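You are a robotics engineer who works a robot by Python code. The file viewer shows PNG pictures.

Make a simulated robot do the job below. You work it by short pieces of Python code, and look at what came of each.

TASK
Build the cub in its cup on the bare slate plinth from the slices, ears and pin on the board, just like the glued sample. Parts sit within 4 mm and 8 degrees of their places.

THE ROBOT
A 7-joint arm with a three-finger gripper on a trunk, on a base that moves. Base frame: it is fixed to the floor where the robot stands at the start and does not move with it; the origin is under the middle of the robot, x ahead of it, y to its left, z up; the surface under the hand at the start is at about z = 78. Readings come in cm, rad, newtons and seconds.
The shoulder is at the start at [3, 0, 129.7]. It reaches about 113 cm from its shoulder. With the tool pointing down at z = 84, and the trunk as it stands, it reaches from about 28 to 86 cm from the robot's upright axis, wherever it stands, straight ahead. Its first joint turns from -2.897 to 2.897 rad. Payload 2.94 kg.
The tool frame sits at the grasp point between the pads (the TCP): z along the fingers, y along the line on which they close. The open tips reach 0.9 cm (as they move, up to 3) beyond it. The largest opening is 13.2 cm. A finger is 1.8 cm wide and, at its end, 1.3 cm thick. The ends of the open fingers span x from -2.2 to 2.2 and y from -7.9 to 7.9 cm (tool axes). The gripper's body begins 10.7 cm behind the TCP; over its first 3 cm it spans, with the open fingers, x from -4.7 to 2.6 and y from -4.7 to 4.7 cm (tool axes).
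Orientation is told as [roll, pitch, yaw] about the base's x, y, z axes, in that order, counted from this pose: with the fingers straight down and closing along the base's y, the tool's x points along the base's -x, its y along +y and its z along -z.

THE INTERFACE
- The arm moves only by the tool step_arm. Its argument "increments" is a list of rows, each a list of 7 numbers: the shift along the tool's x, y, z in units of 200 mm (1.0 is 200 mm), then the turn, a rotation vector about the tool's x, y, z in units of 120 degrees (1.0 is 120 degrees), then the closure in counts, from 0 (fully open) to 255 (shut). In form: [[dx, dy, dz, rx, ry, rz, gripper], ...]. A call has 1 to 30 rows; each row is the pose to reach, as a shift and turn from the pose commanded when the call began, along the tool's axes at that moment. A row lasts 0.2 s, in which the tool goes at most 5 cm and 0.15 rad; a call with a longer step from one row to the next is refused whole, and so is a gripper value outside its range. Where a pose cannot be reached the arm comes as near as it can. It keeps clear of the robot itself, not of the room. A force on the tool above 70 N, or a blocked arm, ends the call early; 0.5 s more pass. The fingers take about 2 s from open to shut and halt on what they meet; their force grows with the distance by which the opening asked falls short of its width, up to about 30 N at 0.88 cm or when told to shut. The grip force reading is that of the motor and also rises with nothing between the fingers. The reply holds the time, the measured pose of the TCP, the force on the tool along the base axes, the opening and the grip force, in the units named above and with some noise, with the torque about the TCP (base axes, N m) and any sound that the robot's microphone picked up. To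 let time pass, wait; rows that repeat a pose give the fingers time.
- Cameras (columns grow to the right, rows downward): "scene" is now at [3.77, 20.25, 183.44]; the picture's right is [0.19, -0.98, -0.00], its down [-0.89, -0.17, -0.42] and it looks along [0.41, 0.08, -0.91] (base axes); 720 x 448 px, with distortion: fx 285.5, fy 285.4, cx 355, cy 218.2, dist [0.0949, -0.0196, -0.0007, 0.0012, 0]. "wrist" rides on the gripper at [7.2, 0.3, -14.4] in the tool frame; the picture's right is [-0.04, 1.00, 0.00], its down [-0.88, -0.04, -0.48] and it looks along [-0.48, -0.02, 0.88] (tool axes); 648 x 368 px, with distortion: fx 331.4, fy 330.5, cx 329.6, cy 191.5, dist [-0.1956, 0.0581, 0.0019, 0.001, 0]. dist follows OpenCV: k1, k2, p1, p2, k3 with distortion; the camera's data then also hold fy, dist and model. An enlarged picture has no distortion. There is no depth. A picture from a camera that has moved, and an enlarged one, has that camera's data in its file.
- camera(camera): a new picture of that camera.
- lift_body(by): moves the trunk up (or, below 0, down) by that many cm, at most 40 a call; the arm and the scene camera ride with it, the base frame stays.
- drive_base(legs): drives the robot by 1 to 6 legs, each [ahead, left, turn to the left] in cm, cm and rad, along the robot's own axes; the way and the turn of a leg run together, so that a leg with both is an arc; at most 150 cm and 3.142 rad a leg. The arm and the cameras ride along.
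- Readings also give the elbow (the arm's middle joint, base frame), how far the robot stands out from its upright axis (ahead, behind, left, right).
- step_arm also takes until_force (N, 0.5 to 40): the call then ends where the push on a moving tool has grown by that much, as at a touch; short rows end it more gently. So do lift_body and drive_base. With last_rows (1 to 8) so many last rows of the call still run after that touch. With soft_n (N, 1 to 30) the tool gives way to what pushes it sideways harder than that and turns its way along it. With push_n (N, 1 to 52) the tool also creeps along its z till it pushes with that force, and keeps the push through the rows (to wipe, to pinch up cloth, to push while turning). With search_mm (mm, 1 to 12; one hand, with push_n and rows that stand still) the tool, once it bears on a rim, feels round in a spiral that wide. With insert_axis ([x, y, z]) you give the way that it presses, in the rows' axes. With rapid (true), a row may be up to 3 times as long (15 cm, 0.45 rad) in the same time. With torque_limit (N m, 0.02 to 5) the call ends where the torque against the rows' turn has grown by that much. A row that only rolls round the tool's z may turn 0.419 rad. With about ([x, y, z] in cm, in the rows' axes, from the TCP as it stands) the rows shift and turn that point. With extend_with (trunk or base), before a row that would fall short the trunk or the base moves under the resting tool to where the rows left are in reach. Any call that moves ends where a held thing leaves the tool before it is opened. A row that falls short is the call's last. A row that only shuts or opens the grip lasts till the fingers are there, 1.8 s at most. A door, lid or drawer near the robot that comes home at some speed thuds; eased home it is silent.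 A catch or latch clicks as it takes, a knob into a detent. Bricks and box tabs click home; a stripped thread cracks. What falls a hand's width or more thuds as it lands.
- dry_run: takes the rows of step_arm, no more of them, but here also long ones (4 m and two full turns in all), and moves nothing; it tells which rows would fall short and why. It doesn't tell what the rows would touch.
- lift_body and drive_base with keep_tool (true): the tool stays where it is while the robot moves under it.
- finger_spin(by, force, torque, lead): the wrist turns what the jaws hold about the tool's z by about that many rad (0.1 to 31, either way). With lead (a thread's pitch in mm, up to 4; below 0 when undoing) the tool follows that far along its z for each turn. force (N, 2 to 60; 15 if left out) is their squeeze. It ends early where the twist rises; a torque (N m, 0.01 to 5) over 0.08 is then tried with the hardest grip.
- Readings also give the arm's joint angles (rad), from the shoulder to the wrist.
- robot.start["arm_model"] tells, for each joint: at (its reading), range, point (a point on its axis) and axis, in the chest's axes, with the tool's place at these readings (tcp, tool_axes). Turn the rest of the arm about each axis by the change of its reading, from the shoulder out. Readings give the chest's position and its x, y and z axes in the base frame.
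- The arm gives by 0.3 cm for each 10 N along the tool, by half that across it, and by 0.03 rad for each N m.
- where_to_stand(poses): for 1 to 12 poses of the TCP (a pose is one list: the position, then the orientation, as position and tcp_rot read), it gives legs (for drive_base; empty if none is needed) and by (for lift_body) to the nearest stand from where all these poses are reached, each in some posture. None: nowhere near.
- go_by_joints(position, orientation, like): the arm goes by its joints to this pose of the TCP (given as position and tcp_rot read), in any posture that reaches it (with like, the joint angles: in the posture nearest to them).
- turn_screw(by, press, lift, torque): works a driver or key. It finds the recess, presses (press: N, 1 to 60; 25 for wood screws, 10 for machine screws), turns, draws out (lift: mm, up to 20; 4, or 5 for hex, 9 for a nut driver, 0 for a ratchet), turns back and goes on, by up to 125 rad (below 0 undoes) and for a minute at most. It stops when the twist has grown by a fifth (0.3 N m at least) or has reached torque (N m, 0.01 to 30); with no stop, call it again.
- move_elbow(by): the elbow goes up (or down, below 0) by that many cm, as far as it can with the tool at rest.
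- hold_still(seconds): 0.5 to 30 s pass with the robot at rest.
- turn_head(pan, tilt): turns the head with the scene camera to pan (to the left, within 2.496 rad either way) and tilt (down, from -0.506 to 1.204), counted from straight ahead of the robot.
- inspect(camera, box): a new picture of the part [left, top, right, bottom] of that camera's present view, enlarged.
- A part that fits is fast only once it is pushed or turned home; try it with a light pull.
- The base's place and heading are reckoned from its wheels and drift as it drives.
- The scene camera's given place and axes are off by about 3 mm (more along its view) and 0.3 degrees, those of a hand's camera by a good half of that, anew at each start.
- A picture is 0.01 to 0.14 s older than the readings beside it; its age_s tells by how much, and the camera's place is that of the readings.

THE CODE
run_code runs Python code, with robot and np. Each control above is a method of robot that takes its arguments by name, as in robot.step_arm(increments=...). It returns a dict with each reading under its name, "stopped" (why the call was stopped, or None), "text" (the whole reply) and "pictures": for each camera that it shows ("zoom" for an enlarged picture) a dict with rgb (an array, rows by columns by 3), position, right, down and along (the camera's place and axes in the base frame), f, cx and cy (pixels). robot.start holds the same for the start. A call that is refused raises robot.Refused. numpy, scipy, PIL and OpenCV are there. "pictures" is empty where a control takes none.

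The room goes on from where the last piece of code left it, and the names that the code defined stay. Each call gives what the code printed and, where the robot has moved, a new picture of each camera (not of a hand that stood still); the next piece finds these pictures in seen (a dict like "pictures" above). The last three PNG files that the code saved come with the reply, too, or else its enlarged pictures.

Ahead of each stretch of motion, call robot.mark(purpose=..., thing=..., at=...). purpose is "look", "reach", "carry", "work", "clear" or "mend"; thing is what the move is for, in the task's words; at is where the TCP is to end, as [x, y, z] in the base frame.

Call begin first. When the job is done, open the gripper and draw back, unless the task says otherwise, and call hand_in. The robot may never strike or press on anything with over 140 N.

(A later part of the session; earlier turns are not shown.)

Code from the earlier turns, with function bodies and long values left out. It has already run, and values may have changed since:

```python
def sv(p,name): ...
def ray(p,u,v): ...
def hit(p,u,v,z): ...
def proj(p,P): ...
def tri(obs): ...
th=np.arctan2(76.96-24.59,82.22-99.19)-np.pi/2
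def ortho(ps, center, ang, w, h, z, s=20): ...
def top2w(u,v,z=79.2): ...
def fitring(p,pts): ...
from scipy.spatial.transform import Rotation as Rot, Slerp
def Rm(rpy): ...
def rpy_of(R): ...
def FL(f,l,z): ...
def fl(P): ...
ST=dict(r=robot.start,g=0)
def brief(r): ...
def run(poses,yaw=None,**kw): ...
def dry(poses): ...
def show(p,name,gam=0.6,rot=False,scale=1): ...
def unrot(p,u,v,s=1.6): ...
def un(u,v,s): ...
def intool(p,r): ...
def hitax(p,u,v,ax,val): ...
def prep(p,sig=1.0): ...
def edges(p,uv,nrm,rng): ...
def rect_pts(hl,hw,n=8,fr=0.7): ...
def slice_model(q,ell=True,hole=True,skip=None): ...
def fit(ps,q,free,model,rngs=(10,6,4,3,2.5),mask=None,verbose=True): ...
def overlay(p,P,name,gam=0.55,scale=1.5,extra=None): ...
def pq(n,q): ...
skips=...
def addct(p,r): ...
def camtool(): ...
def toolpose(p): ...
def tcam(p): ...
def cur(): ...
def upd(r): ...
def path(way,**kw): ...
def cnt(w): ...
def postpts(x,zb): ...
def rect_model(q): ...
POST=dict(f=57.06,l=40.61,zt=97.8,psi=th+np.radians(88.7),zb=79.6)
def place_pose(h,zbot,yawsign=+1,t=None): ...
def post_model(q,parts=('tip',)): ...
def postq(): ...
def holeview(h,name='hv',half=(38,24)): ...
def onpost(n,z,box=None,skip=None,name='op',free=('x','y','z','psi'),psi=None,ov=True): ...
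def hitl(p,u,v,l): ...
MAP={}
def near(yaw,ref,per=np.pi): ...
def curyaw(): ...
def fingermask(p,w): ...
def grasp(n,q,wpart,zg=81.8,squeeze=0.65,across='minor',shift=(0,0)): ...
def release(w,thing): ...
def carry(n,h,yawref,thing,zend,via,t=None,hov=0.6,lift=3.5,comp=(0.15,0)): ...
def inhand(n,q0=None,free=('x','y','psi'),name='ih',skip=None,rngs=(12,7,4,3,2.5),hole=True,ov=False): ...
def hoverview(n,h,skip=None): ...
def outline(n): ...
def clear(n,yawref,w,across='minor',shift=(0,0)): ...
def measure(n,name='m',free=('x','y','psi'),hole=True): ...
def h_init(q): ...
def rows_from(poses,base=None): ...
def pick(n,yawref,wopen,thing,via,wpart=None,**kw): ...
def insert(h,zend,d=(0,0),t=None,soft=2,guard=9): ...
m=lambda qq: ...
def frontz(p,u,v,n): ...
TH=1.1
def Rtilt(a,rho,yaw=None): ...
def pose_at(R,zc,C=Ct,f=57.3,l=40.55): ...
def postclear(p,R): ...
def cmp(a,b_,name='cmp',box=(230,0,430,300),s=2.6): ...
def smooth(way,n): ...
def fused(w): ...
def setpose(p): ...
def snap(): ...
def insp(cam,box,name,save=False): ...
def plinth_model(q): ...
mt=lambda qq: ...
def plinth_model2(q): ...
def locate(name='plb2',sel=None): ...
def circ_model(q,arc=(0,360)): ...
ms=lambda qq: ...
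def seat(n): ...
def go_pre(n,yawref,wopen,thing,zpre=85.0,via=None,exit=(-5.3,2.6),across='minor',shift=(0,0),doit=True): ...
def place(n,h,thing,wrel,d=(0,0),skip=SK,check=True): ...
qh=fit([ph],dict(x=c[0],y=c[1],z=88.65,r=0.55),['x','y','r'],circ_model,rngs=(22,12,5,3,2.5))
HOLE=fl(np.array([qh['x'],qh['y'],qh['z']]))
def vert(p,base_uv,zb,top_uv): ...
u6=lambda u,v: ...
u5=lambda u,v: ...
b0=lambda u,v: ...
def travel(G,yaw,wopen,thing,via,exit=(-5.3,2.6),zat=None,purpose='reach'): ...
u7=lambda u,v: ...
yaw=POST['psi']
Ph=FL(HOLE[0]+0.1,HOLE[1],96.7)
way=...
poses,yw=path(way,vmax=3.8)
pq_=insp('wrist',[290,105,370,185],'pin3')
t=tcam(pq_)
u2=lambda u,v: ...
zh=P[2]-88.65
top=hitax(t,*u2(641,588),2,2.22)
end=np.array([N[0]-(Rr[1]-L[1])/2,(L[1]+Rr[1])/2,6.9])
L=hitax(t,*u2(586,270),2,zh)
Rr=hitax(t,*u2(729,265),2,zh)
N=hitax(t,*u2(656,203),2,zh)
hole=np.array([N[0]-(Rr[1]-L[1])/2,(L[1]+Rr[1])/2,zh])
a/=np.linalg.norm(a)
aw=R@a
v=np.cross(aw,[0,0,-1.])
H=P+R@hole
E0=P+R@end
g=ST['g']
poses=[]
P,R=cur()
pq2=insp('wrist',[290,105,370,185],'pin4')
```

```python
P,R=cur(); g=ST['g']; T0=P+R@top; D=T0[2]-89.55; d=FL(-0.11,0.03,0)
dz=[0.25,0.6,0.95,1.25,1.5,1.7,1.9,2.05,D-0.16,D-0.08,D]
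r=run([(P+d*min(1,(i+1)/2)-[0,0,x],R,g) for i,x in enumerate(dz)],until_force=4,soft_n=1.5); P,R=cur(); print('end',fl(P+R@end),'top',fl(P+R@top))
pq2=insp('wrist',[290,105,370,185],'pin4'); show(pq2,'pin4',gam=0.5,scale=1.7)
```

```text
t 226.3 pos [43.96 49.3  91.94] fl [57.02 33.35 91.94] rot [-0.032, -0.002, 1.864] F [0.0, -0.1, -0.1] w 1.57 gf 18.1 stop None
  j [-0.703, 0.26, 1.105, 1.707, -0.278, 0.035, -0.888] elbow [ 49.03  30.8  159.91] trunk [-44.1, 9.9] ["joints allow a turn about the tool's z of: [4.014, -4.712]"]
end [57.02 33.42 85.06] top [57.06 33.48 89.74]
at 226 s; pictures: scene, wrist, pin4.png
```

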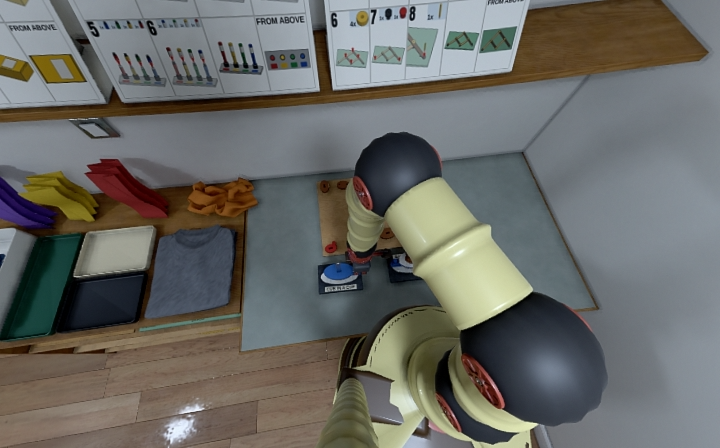

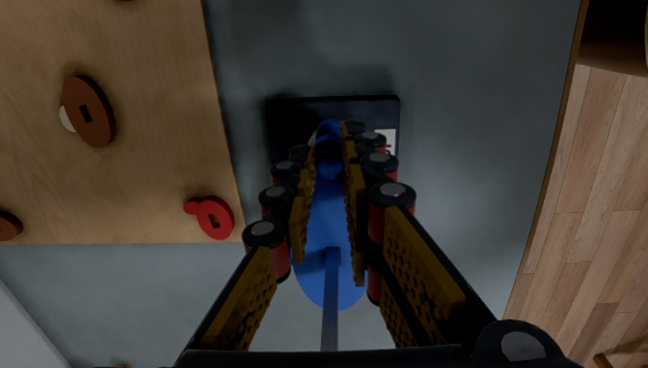

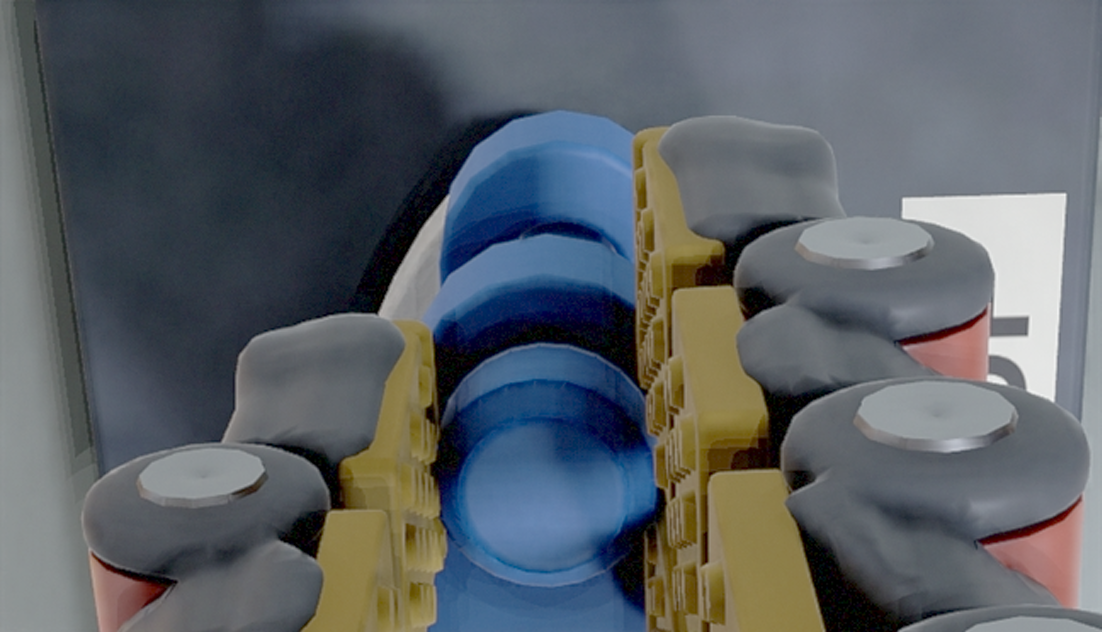

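```python
release(3.3,'blue handle pin')
pq2=insp('wrist',[290,105,370,185],'pin4'); show(pq2,'pin4',gam=0.5,scale=1.5)
t=tcam(pq2)
P,R=cur(); e=rpy_of(R); g=ST['g']; q=MAP['rim']; yaw=near(q['psi'],th+np.radians(102)); G=np.array([q['x'],q['y'],85.0])
way=[(P+[0,0,2.2],e,g),(FL(61,31.5,95),[0,0,e[2]],cnt(4.5)),(FL(71.5,23,92.5),[0,0,e[2]+0.3*(yaw-e[2])],cnt(7.5)),(FL(75,10,88.5),[0,0,yaw],cnt(7.5)),(G,[0,0,yaw],cnt(7.5))]
poses,yw=path(way); dry(poses)
robot.mark(purpose='reach',thing='white rim slice',at=[float(G[0]),float(G[1]),81.8])
r=run(poses,yw); ST['gy']=yaw; print('err',fl(cur()[0]-G))
qm=measure('rim')
show(insp('scene',[312,255,372,300],'cup'),'cup',gam=0.55,scale=1.5)
```

```text
t 227.3 pos [43.99 49.3  91.9 ] fl [57.05 33.34 91.9 ] rot [-0.039, -0.002, 1.865] F [-0.8, 0.2, 0.2] w 3.31 gf 0.0 stop None
  j [-0.705, 0.222, 1.161, 1.674, -0.298, 0.047, -0.866] elbow [ 48.11  30.2  159.72] trunk [-44.1, 9.9] ['mean force: [0.31, 0.12, 0.34]', "joints allow a turn about the tool's z of: [4.014, -4.712]"]
13 rows: every row is in reach
t 230.4 pos [69.12 27.07 84.92] fl [74.1   4.44 84.92] rot [0.002, -0.006, 2.093] F [1.2, 0.4, -0.2] w 7.46 gf 0.0 stop None
  j [-0.023, 0.833, 0.628, 1.44, 0.019, 0.239, -2.094] elbow [ 60.31   8.37 151.04] trunk [-44.1, 9.9] ["joints allow a turn about the tool's z of: [5.061, -0.873]"]
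err [-0.25  0.04 -0.12]
rim f,l,z [74.43  4.48 79.82] psi-th -77.4 a 5.800 b 3.000 hl 1.690 hw 0.890 hx 0.000 hy 0.000 _med 0.284 _in 0.962
  moved from map [0.08 0.13 0.  ] 0.4
at 230 s; pictures: scene, wrist, pin4.png, m.png, cup.png
```

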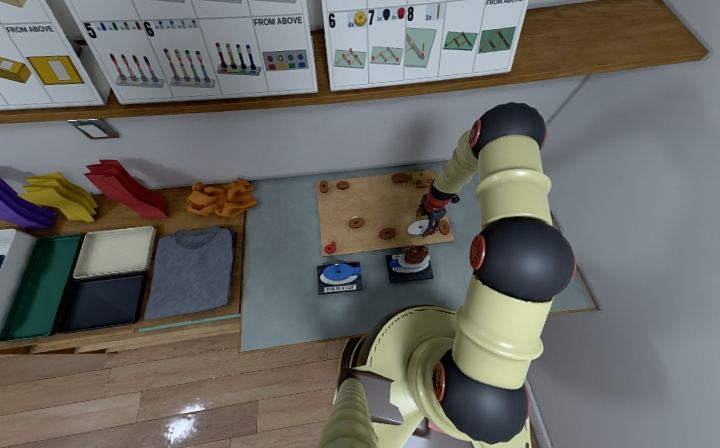

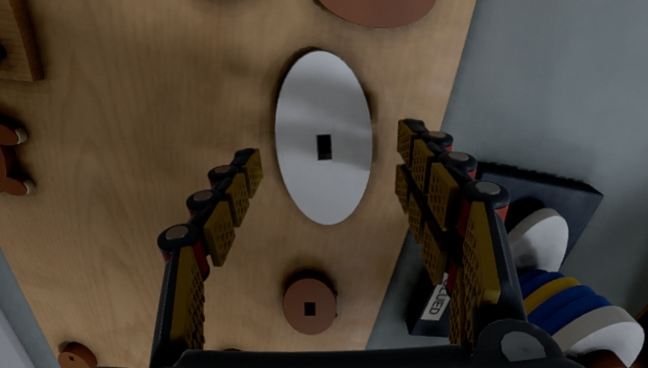

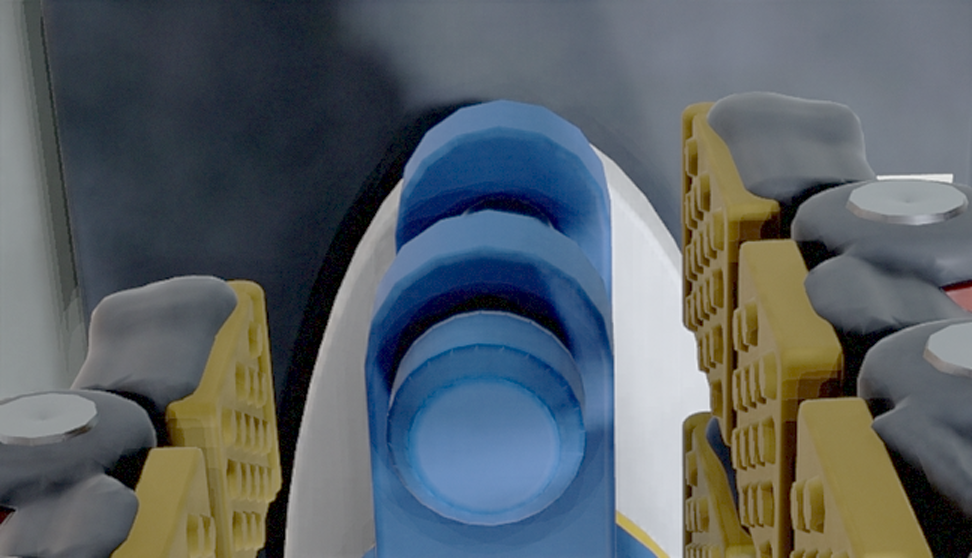

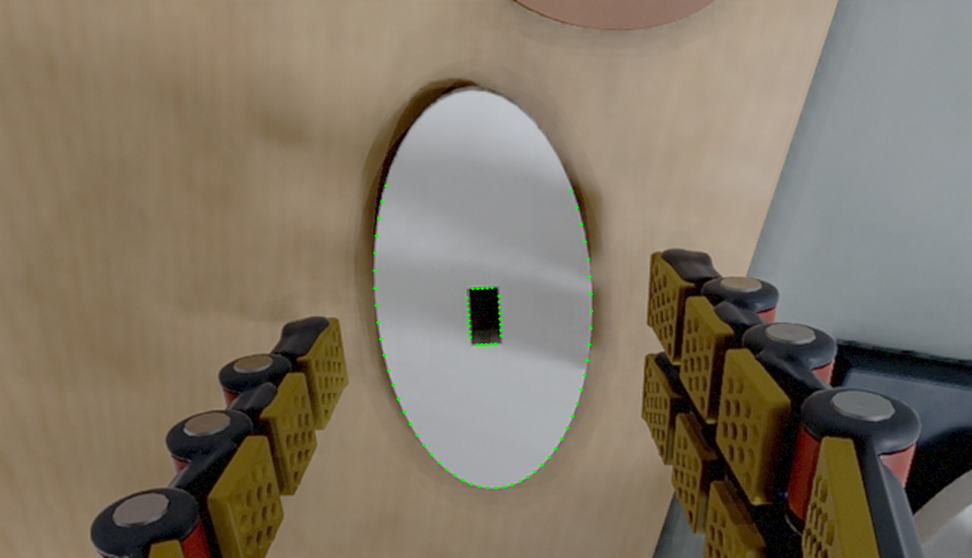

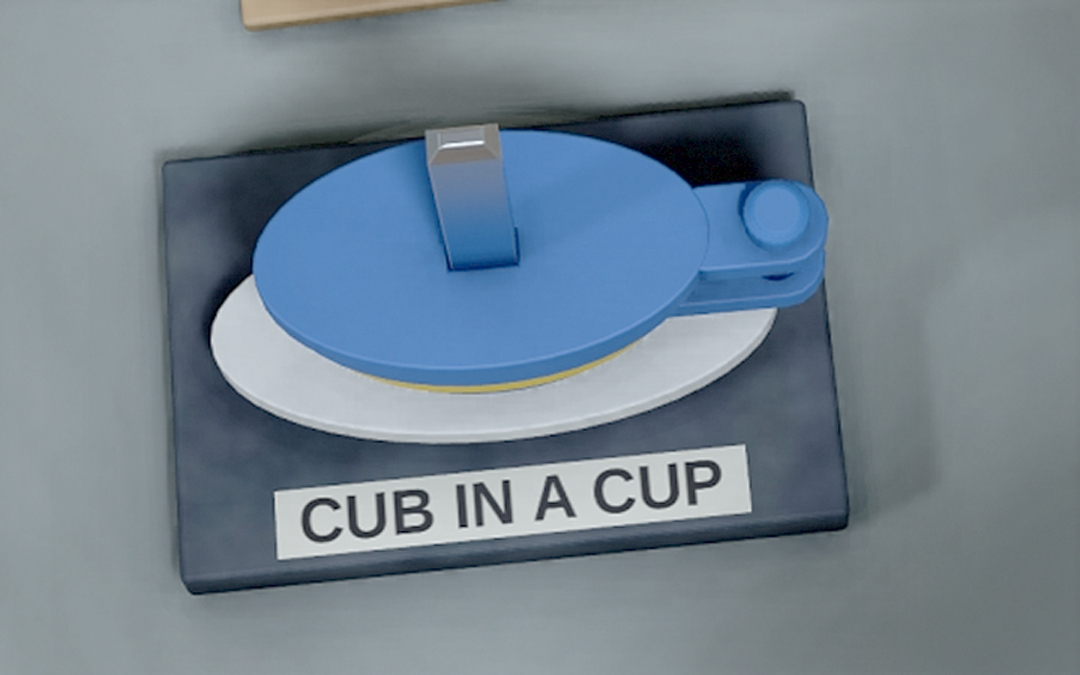

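```python
def grasp(n,q,wpart,zg=81.87,squeeze=0.65,across='minor',shift=(0,0),k=0.65):
    P,R=cur(); yaw=near(q['psi']+(0 if across=='minor' else np.pi/2),ST['gy']); Rg=Rm([0,0,yaw]); G0=np.array([q['x'],q['y'],zg])+Rg@[shift[0],shift[1]+0.05,0]; g=ST['g']
    G=np.r_[P[:2]+k*(G0-P)[:2],zg]; poses=[]
    for a,b_ in ((0.6,0.12),(1,0.32),(1,0.55),(1,0.76),(1,0.92),(1,1)):
        poses.append((np.r_[P[:2]+a*(G-P)[:2],P[2]+b_*(zg-P[2])],Rg,g))
    poses.append((G,Rg,cnt(max(0,wpart-squeeze))))
    r=run(poses,yaw,until_force=8); print('err',fl(cur()[0]-G0))
    return r['stopped'] is None and abs(r['gripper_width']-wpart)<0.35
def h_init(q):
    P,R=cur(); T=R.T@(np.array([q['x'],q['y'],q['z']])-P)
    return dict(x=T[0],y=-0.05,z=float(np.clip(T[2],1.9,2.2)),psi=0.)
if grasp('rim',qm,6.0):
    h,p=inhand('rim',q0=h_init(qm))
    r=carry('rim',h,90,'white rim slice',seat('rim')+3.1,via=[(FL(73.5,20,95),0.5)],comp=(0.1,-0.05),hov=0.7)
    if r: h=hoverview('rim',h)
```

```text
t 233.1 pos [69.35 27.13 81.71] fl [74.34  4.43 81.71] rot [-0.003, 0.0, 2.109] F [0.3, 0.1, 0.2] w 5.96 gf 17.0 stop None
  j [-0.026, 0.902, 0.632, 1.386, 0.007, 0.215, -2.094] elbow [ 61.21   8.25 148.34] trunk [-44.1, 9.9] ["joints allow a turn about the tool's z of: [5.061, -0.873]"]
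err [-0.02 -0.04 -0.14]
in hand rim x 0.021 y -0.057 z 1.915 _med 0.219 _in 0.933 psi 0.34
t 236.7 pos [ 42.05  56.53 102.03] fl [ 57.43  40.81 102.03] rot [-0.003, 0.0, 1.864] F [-0.3, -0.5, 0.0] w 5.96 gf 17.1 stop None
  j [-0.864, 0.272, 0.702, 1.948, -0.005, 0.215, -1.002] elbow [ 45.58  33.64 168.3 ] trunk [-44.1, 9.9] ["joints allow a turn about the tool's z of: [4.014, -1.92]"]
err [0.19 0.19 0.21] [-0.0021, -0.0006, -0.002]
in hand rim x 0.032 y -0.052 z 1.915 _med 0.309 _in 0.934 psi 0.31
at 237 s; pictures: scene, wrist, ih.png, hv.png
```

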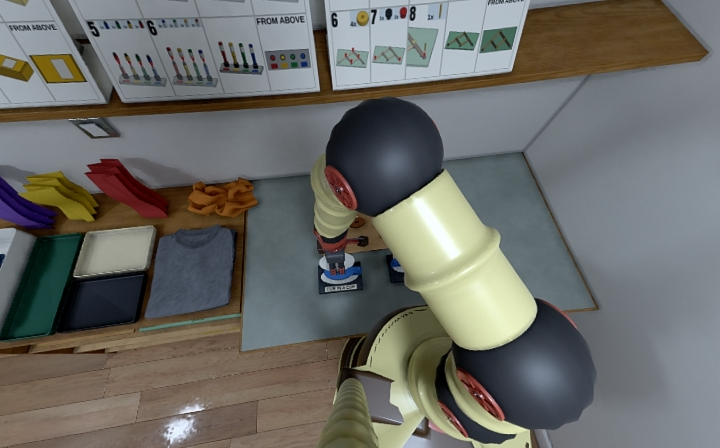

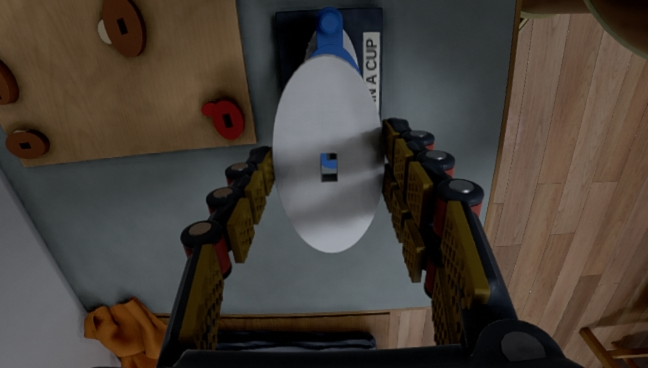

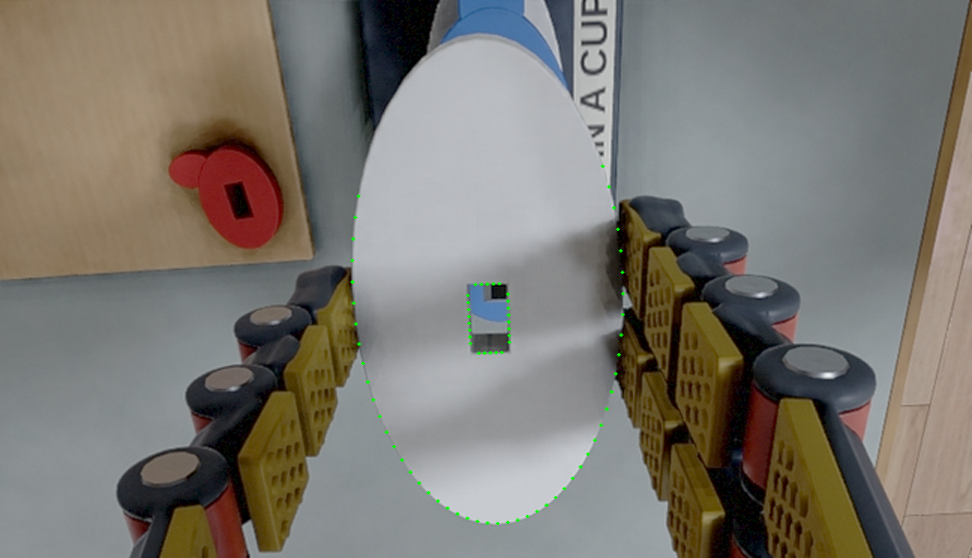

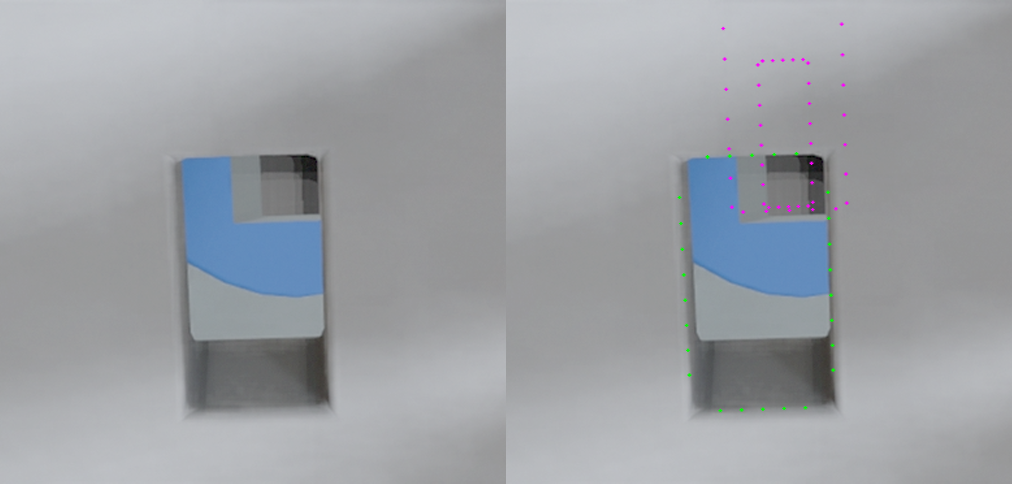

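```python
q=place('rim',h,'white rim slice',7.5,d=(-0.02,0.07))
if q and abs(q['z']-(seat('rim')+1.1))<0.35:
    r=go_pre('paws',-98,5.6,'brown slice with the paws',via=[(FL(68,28,94),0.2),(FL(91,11.5,88.5),0.88)],exit=(-5.3,2.8))
    if r: qm=measure('paws')
```

```text
correction [-0.21 -0.11  0.  ]
t 242.2 pos [41.84 56.32 91.65] fl [57.16 40.68 91.65] rot [-0.001, 0.002, 1.864] F [2.0, -0.5, 0.6] w 5.96 gf 16.9 stop None
  j [-0.862, 0.49, 0.796, 1.798, -0.026, 0.054, -0.983] elbow [ 51.16  36.89 159.85] trunk [-44.1, 9.9] ["joints allow a turn about the tool's z of: [6.283, -4.712]"]
end [57.13 40.64 91.67] hole at [57.18 40.6  88.65] [-0.0005, 0.002, -0.0006] [0.02, -0.13, -0.01]
t 243.2 pos [41.9  56.12 91.57] fl [57.16 40.47 91.57] rot [-0.001, 0.002, 1.865] F [1.0, -0.5, 0.1] w 7.45 gf 0.0 stop None
  j [-0.86, 0.492, 0.796, 1.796, -0.023, 0.054, -0.988] elbow [ 51.12  36.95 159.72] trunk [-44.1, 9.9] ['mean force: [0.38, 0.17, 0.87]', "joints allow a turn about the tool's z of: [6.283, -4.712]"]
rim on post f,l,z [57.19 40.38 89.78] psi-th 88.7 a 5.800 b 3.000 hl 1.690 hw 0.890 _med 0.189 _in 0.949
t 250.1 pos [92.21 38.84 84.94] fl [99.69  8.52 84.94] rot [-0.002, 0.0, -1.401] F [0.7, -0.1, 0.4] w 5.64 gf 0.0 stop None
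  j [-0.171, 1.358, 0.244, 0.723, 0.002, 0.812, 1.567] elbow [ 66.39  13.11 137.52] trunk [-44.1, 9.9] ["joints allow a turn about the tool's z of: [1.396, -4.538]"]
err [-0.11 -0.05 -0.03]
paws f,l,z [99.77  8.75 79.82] psi-th -98.2 a 3.700 b 2.100 hl 1.690 hw 0.890 hx 0.000 hy 0.000 _med 0.400 _in 0.954
  moved from map [0.01 0.28 0.  ] 0.2
at 250 s; pictures: scene, wrist, op.png, m.png
```

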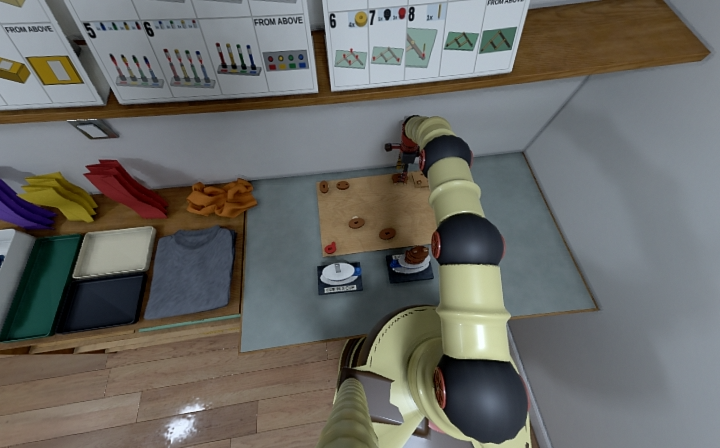

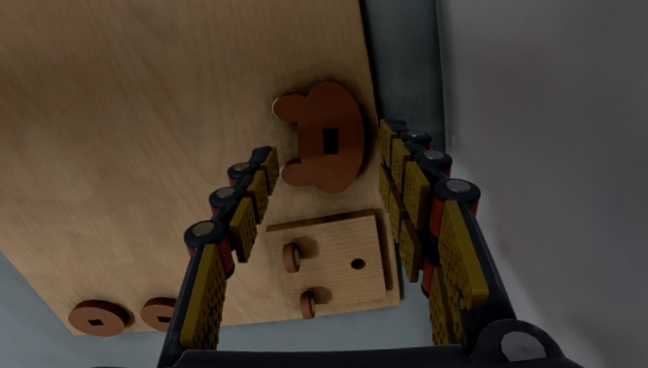

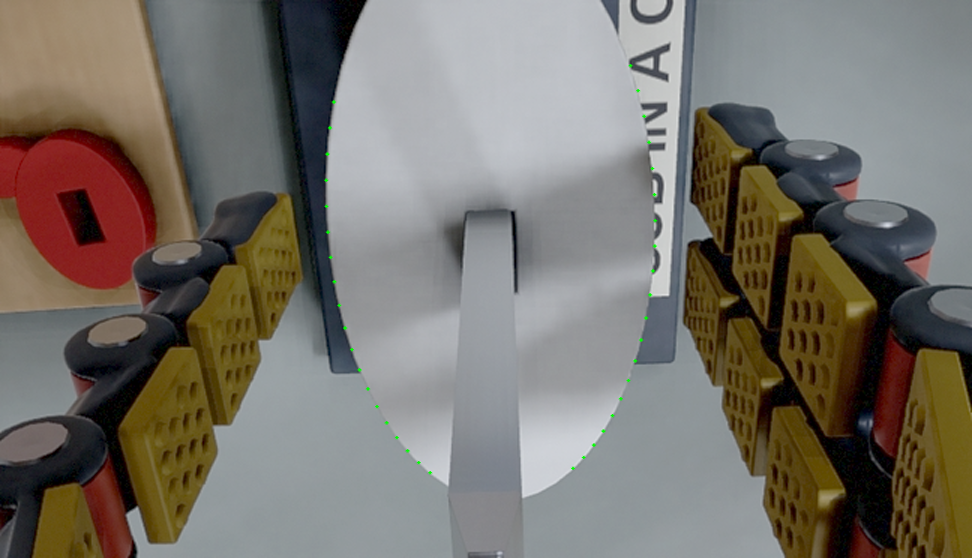

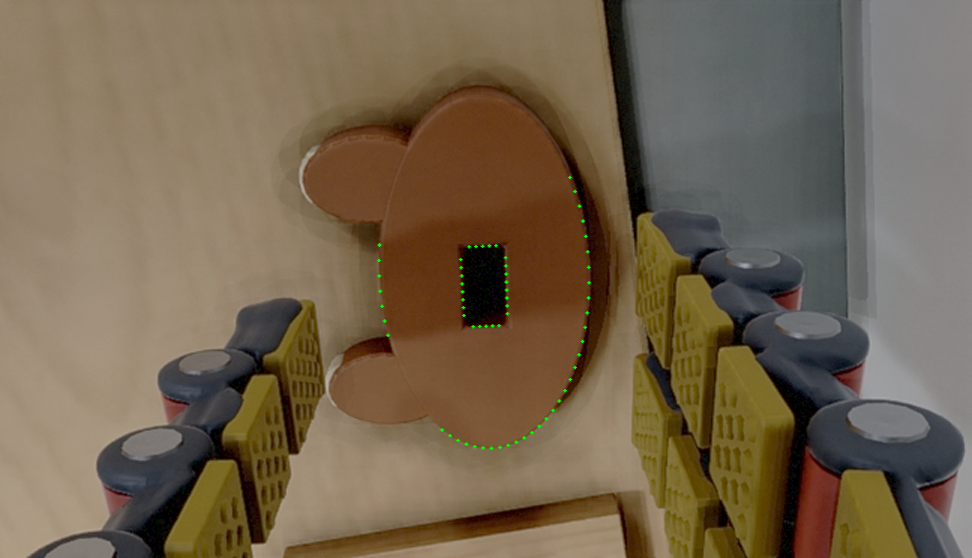

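```python
insp('wrist',[260,205,410,330],'ears2')
SKP=[(215,252),(288,325)]
if grasp('paws',qm,4.2,k=0.75):
    h,p=inhand('paws',q0=h_init(qm),skip=SKP)
    r=carry('paws',h,-90,'brown slice with the paws',seat('paws')+3.1,via=[(FL(85,20,91.5),0.35)],comp=(0.1,0),hov=0.7)
    if r: h=hoverview('paws',h,skip=SKP)
```

```text
t 252.7 pos [92.26 39.02 81.79] fl [99.8   8.68 81.79] rot [0.003, -0.002, -1.402] F [1.6, 0.8, 0.3] w 4.16 gf 16.5 stop None
  j [-0.175, 1.44, 0.222, 0.66, 0.0, 0.812, 1.573] elbow [ 66.3   13.29 134.32] trunk [-44.1, 9.9] ["joints allow a turn about the tool's z of: [1.396, -4.538]"]
err [-0.04 -0.17 -0.07]
in hand paws x 0.097 y -0.080 z 1.984 _med 0.391 _in 0.738 psi -0.62
t 256.7 pos [ 42.23  56.59 102.02] fl [ 57.62  40.82 102.02] rot [-0.003, 0.0, -1.293] F [0.6, -0.3, 0.3] w 4.16 gf 15.6 stop None
  j [-0.859, 0.248, 0.737, 1.92, 0.009, 0.234, 2.138] elbow [ 45.44  33.3  168.45] trunk [-44.1, 9.9] ["joints allow a turn about the tool's z of: [0.873, -5.061]"]
err [0.27 0.19 0.2 ] [-0.0021, 0.0005, -0.0017]
in hand paws x 0.099 y -0.063 z 1.984 _med 0.445 _in 0.646 psi -0.25
at 257 s; pictures: scene, wrist, ih.png, hv.png
```

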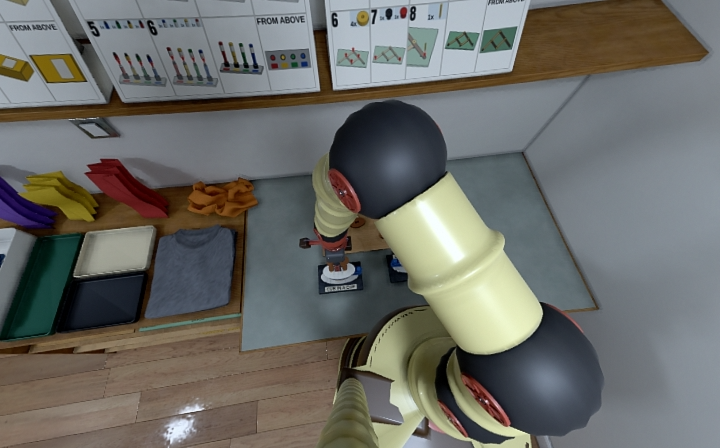

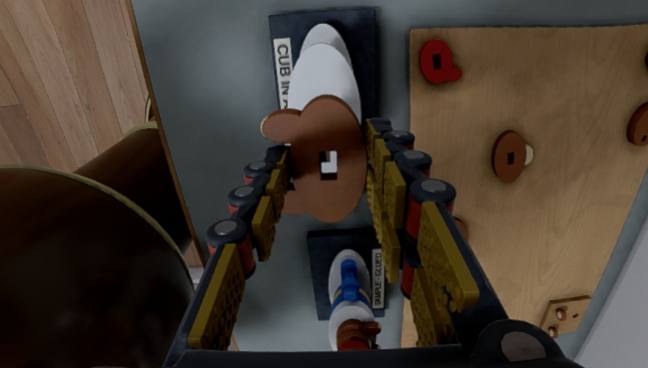

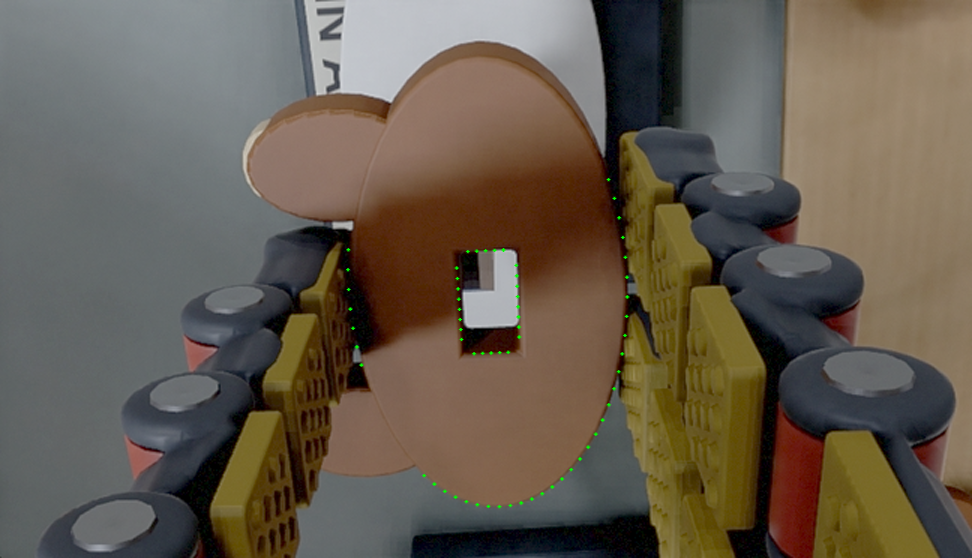

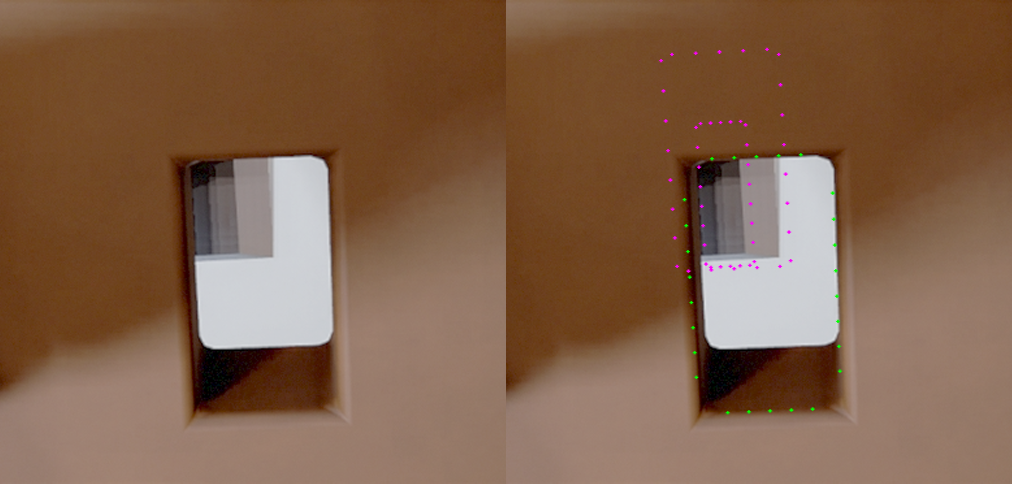

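```python
def insert(h,zend,d=(0,0),t=None,soft=2,guard=9,k=0.8):
    t=TH if t is None else t
    P,R=cur(); g=ST['g']; yaw=near(POST['psi']+h['psi'],ST['py'],np.pi/2); Rt=Rm([0,0,yaw])
    T=FL(POST['f']+d[0],POST['l']+d[1],0)-Rt@np.array([h['x'],h['y'],0]); print('correction',fl(np.r_[(T-P)[:2],0])); T=P+k*(T-P)
    z0=P[2]; gap=z0-h['z']-t-POST['zt']; D=z0-zend
    dz=[max(0.0,min(0.2,gap-0.3)),0.3,0.6,0.95,1.35,1.8]
    dz=[x for x in dz if x<D-0.7]
    n=max(1,int(np.ceil((D-0.5-dz[-1])/0.6))); dz+=list(np.linspace(dz[-1],D-0.5,n+1)[1:])+[D-0.25,D-0.08,D]
    poses=[(np.r_[T[:2],z0-x],Rt,g) for x in dz]
    r=run(poses,yaw,until_force=guard,soft_n=soft); Pn,Rn=cur()
    print('end',fl(Pn),'hole at',fl(Pn+Rn@[h['x'],h['y'],h['z']+t]),(rpy_of(Rn)-[0,0,near(yaw,rpy_of(Rn)[2],2*np.pi)]).round(4).tolist(),r['wrist_torque'])
    return r
SKN=[(305,55),(155,205)]
q=place('paws',h,'brown slice with the paws',5.6,d=(-0.08,0.08),skip=SKN+[(35,72),(108,145)])
if q and abs(q['z']-(seat('paws')+1.1))<0.4:
    r=go_pre('belly',1,5.9,'brown slice with the cream belly',via=[(FL(68,46,94.5),0.25),(FL(90,44.3,88.5),0.88)],exit=(5.0,2.8),shift=(0,-0.12))
    if r: skips['belly']=[(240,300)]; qm=measure('belly')
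```

```text
correction [-0.36 -0.11  0.  ]
t 261.6 pos [41.89 56.48 92.9 ] fl [57.26 40.82 92.9 ] rot [-0.002, -0.001, -1.284] F [-0.9, 1.2, 1.5] w 4.16 gf 15.5 stop None
  j [-0.864, 0.44, 0.824, 1.791, 0.019, 0.084, 2.124] elbow [ 50.24  36.29 160.68] trunk [-44.1, 9.9] ["joints allow a turn about the tool's z of: [3.665, -6.283]"]
end [57.23 40.71 92.93] hole at [57.16 40.81 89.84] [-0.0018, -0.0004, 0.0009] [-0.01, 0.0, -0.07]
t 262.4 pos [41.77 56.41 92.86] fl [57.12 40.79 92.86] rot [-0.004, -0.003, -1.284] F [0.1, -1.1, -0.3] w 5.67 gf 0.1 stop None
  j [-0.866, 0.443, 0.822, 1.787, 0.016, 0.087, 2.129] elbow [ 50.16  36.48 160.81] trunk [-44.1, 9.9] ['mean force: [-0.25, -0.08, 0.87]', "joints allow a turn about the tool's z of: [3.665, -6.283]"]
paws on post f,l,z [57.21 41.29 91.67] psi-th 85.6 a 3.700 b 2.100 hl 1.690 hw 0.890 _med 0.420 _in 0.704
at 262 s; pictures: scene, wrist, op.png
```

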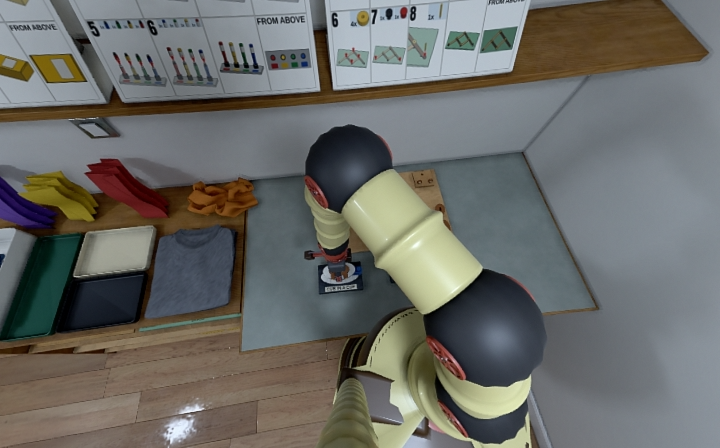

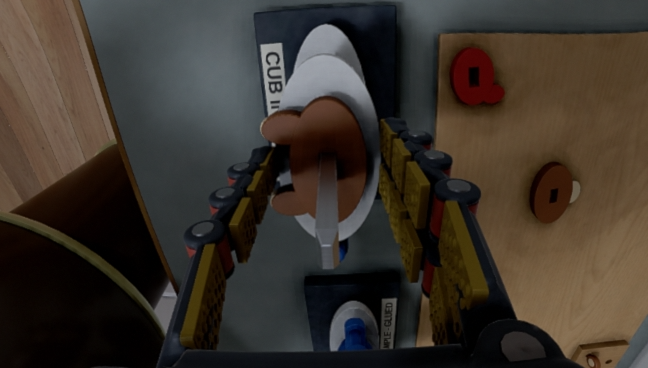

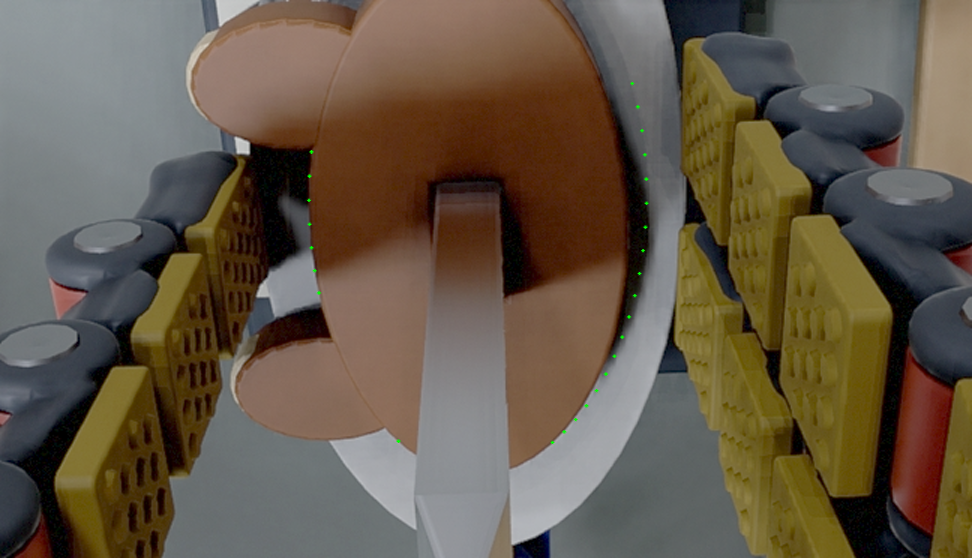

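```python
def go_pre(n,yawref,wopen,thing,zpre=85.0,via=None,exit=(-5.3,2.6),across='minor',shift=(0,0),doit=True,first=0.18):
    q=MAP[n]; yaw=near(q['psi']+(0 if across=='minor' else np.pi/2),th+np.radians(yawref))
    G=np.array([q['x'],q['y'],zpre])+Rm([0,0,yaw])@[shift[0],shift[1],0]
    P,R=cur(); y0=curyaw(); g0=ST['g']; way=[]
    if exit: way+=[(P+FL(0,first*exit[0],0.62*exit[1]),[0,0,y0],g0),(P+FL(0.5,exit[0],exit[1]),[0,0,y0],g0)]
    for (V,fr) in (via or []): way.append((V,[0,0,y0+fr*(yaw-y0)],cnt(wopen) if fr>0.3 else g0))
    way.append((G,[0,0,yaw],cnt(wopen)))
    poses,yw=path(way)
    if len(poses)>30: poses,yw=path(way,vmax=4.6,wmax=0.145)
    r=robot.dry_run(increments=rows_from(poses))
    if 'every row is in reach' not in r['text'] or not doit: print(len(poses),r['text']); return None
    robot.mark(purpose='reach',thing=thing,at=[float(G[0]),float(G[1]),81.8])
    r=run(poses,yw); ST['gy']=yaw; print('err',fl(cur()[0]-G)); return r
r=go_pre('belly',1,5.9,'brown slice with the cream belly',via=[(FL(68,46,94.5),0.25),(FL(90,44.3,88.5),0.88)],exit=(5.0,3.2),shift=(0,-0.12),first=0.0)
if r: skips['belly']=[(240,300)]; qm=measure('belly')
```

```text
t 266.6 pos [81.21 72.21 85.23] fl [99.51 43.66 85.23] rot [-0.003, -0.003, 0.328] F [-0.3, -0.5, -0.5] w 5.87 gf 0.1 stop None
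  j [-0.618, 1.449, 0.192, 0.586, -0.003, 0.904, 0.286] elbow [ 65.1   32.75 134.74] trunk [-44.1, 9.9] ["joints allow a turn about the tool's z of: [2.618, -3.142]"]
err [0.22 0.17 0.27]
belly f,l,z [99.13 43.57 79.82] psi-th 1.0 a 3.100 b 2.000 hl 1.690 hw 0.890 hx 0.000 hy 0.000 _med 0.343 _in 0.970
  moved from map [-0.17  0.06  0.  ] 0.0
at 267 s; pictures: scene, wrist, m.png
```

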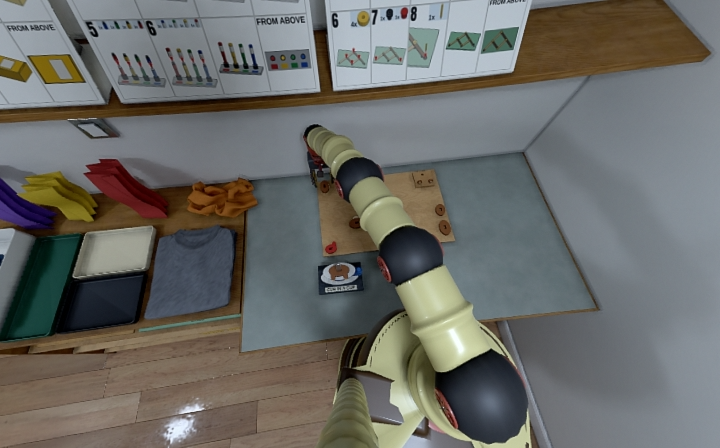

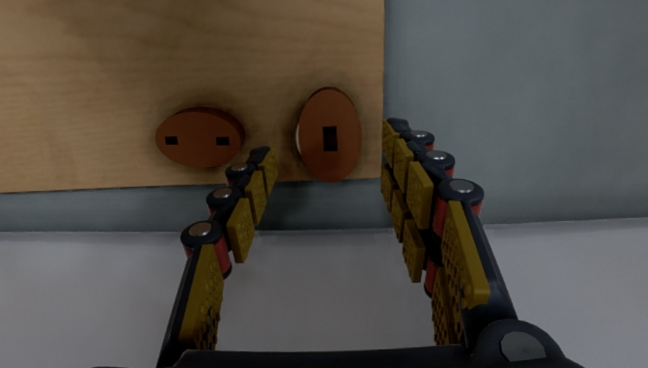

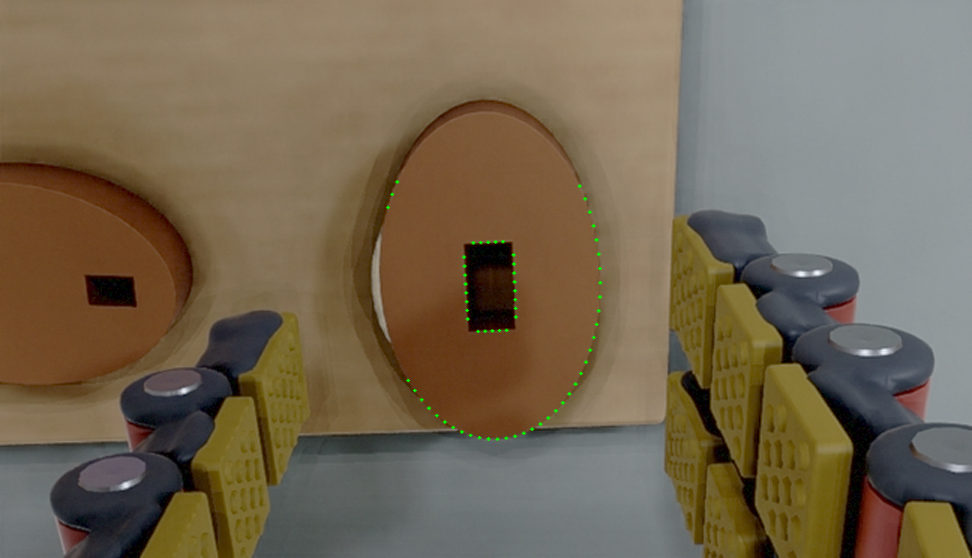

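```python
insp('wrist',[140,95,260,180],'crown2')
SKB=[(240,300)]
if grasp('belly',qm,4.17,shift=(0,-0.09),k=0.8):
    h,p=inhand('belly',q0=dict(h_init(qm),y=0.04),skip=SKB)
    r=carry('belly',h,-90,'brown slice with the cream belly',seat('belly')+3.1,via=[(FL(85,43,91),0.3)],comp=(0.05,0),hov=0.7)
    if r: h=hoverview('belly',h,skip=SKB)
```

```text
t 269.4 pos [81.04 71.86 81.78] fl [99.25 43.38 81.78] rot [0.003, 0.0, 0.327] F [-0.4, -1.1, 0.9] w 4.07 gf 15.6 stop None
  j [-0.616, 1.548, 0.157, 0.517, 0.005, 0.909, 0.281] elbow [ 64.71  32.62 131.01] trunk [-44.1, 9.9] ["joints allow a turn about the tool's z of: [2.618, -3.142]"]
err [ 0.18 -0.18 -0.09]
in hand belly x 0.154 y 0.031 z 1.965 _med 0.333 _in 0.825 psi 0.31
t 273.3 pos [ 41.93  56.02 101.85] fl [ 57.16  40.37 101.85] rot [0.001, 0.0, -1.27] F [0.4, 0.7, -1.3] w 4.07 gf 15.9 stop None
  j [-0.859, 0.218, 0.784, 1.909, -0.003, 0.225, 2.129] elbow [ 44.95  32.81 168.13] trunk [-44.1, 9.9] ["joints allow a turn about the tool's z of: [0.873, -5.061]"]
err [-0.13 -0.2   0.02] [0.003, -0.0002, 0.0045]
in hand belly x 0.160 y 0.015 z 1.965 _med 0.326 _in 0.828 psi -0.31
at 273 s; pictures: scene, wrist, ih.png, hv.png
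```

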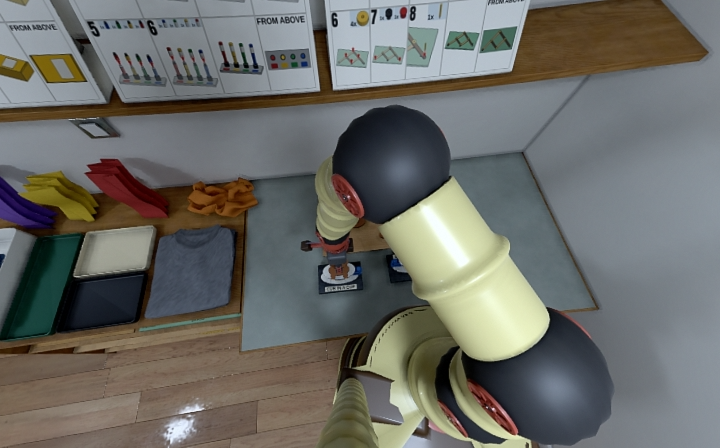

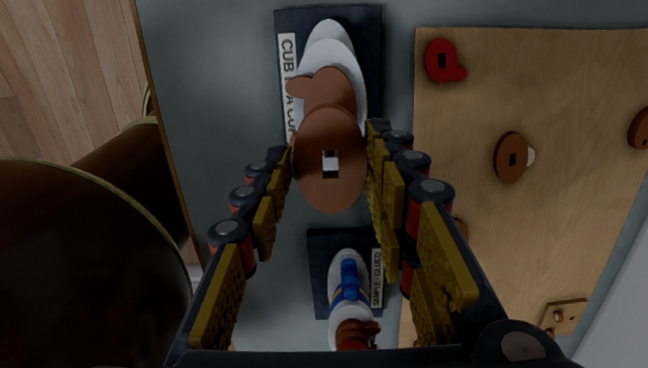

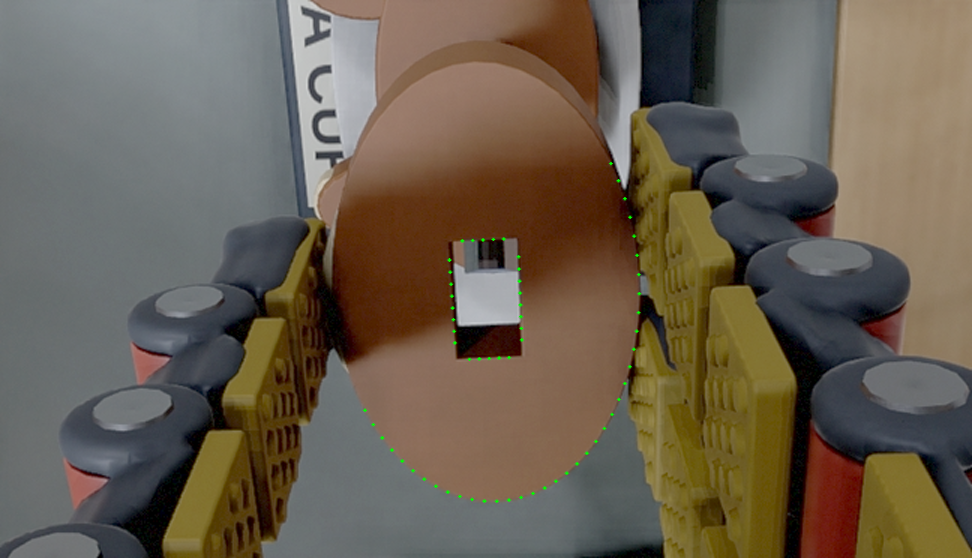

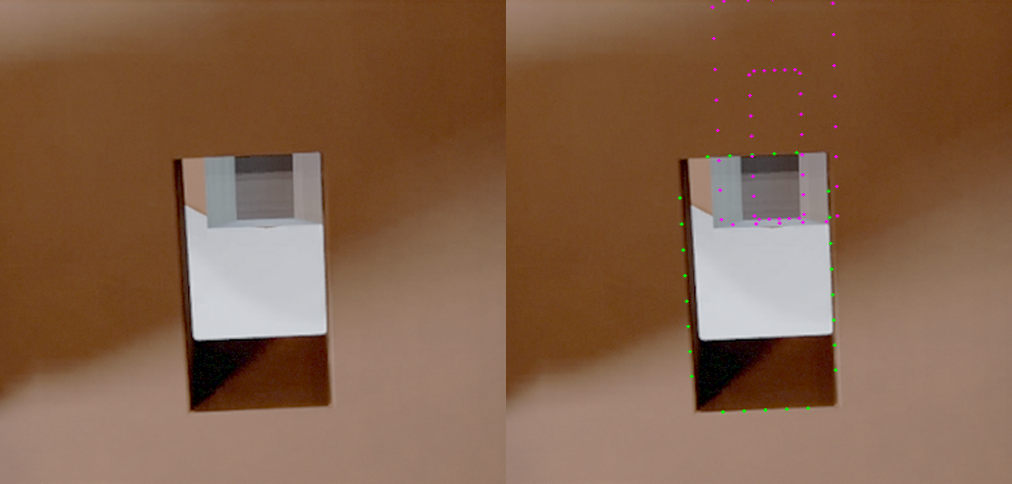

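```python
q=place('belly',h,'brown slice with the cream belly',5.4,d=(-0.05,0.0),skip=SKN+[(60,120)])
print('TCP vs seat',cur()[0][2]-(seat('belly')+h['z']+1.1))
if ST['r']['gripper_width']>5:
    r=go_pre('red',97,5.0,'red scarf slice',via=[(FL(64.5,47,96),0.15),(FL(69,44.5,89.5),0.8)],exit=(5.0,2.8),shift=(-0.3,0))
    if r: qm=measure('red')
```

```text
correction [0.09 0.2  0.  ]
t 277.8 pos [41.86 56.29 94.  ] fl [57.17 40.65 94.  ] rot [0.001, 0.0, -1.286] F [0.1, 0.4, 0.6] w 4.07 gf 16.2 stop None
  j [-0.862, 0.391, 0.855, 1.787, -0.003, 0.105, 2.147] elbow [ 49.4   35.87 161.77] trunk [-44.1, 9.9] ["joints allow a turn about the tool's z of: [3.665, -5.061]"]
end [57.17 40.54 93.96] hole at [57.19 40.7  90.9 ] [0.0002, -0.0006, -0.0008] [0.02, 0.05, 0.0]
t 278.6 pos [41.88 56.23 93.86] fl [57.17 40.58 93.86] rot [0.001, -0.002, -1.286] F [0.3, 0.5, 0.4] w 5.43 gf 0.0 stop None
  j [-0.862, 0.393, 0.855, 1.784, -0.005, 0.105, 2.149] elbow [ 49.41  35.66 161.48] trunk [-44.1, 9.9] ['mean force: [-0.13, 0.38, 0.56]', "joints allow a turn about the tool's z of: [3.665, -5.061]"]
belly on post f,l,z [57.2  40.75 91.99] psi-th 88.9 a 3.100 b 2.000 hl 1.690 hw 0.890 _med 0.105 _in 0.923
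TCP vs seat -0.08463291868363854
t 284.6 pos [52.47 63.   85.11] fl [69.34 43.76 85.11] rot [0.0, -0.002, 2.0] F [0.5, -0.7, 0.1] w 5.01 gf 0.1 stop None
  j [-0.792, 0.744, 0.77, 1.386, 0.007, 0.236, -1.216] elbow [ 56.15  36.99 151.38] trunk [-44.1, 9.9] ["joints allow a turn about the tool's z of: [4.189, -1.745]"]
err [-0.13  0.17  0.09]
red f,l,z [69.48 43.14 79.82] psi-th -83.8 a 2.400 b 1.800 hl 1.690 hw 0.890 hx 0.000 hy 0.000 _med 0.282 _in 0.819
  moved from map [-0.01 -0.13  0.  ] -0.4
at 285 s; pictures: scene, wrist, op.png, m.png
```

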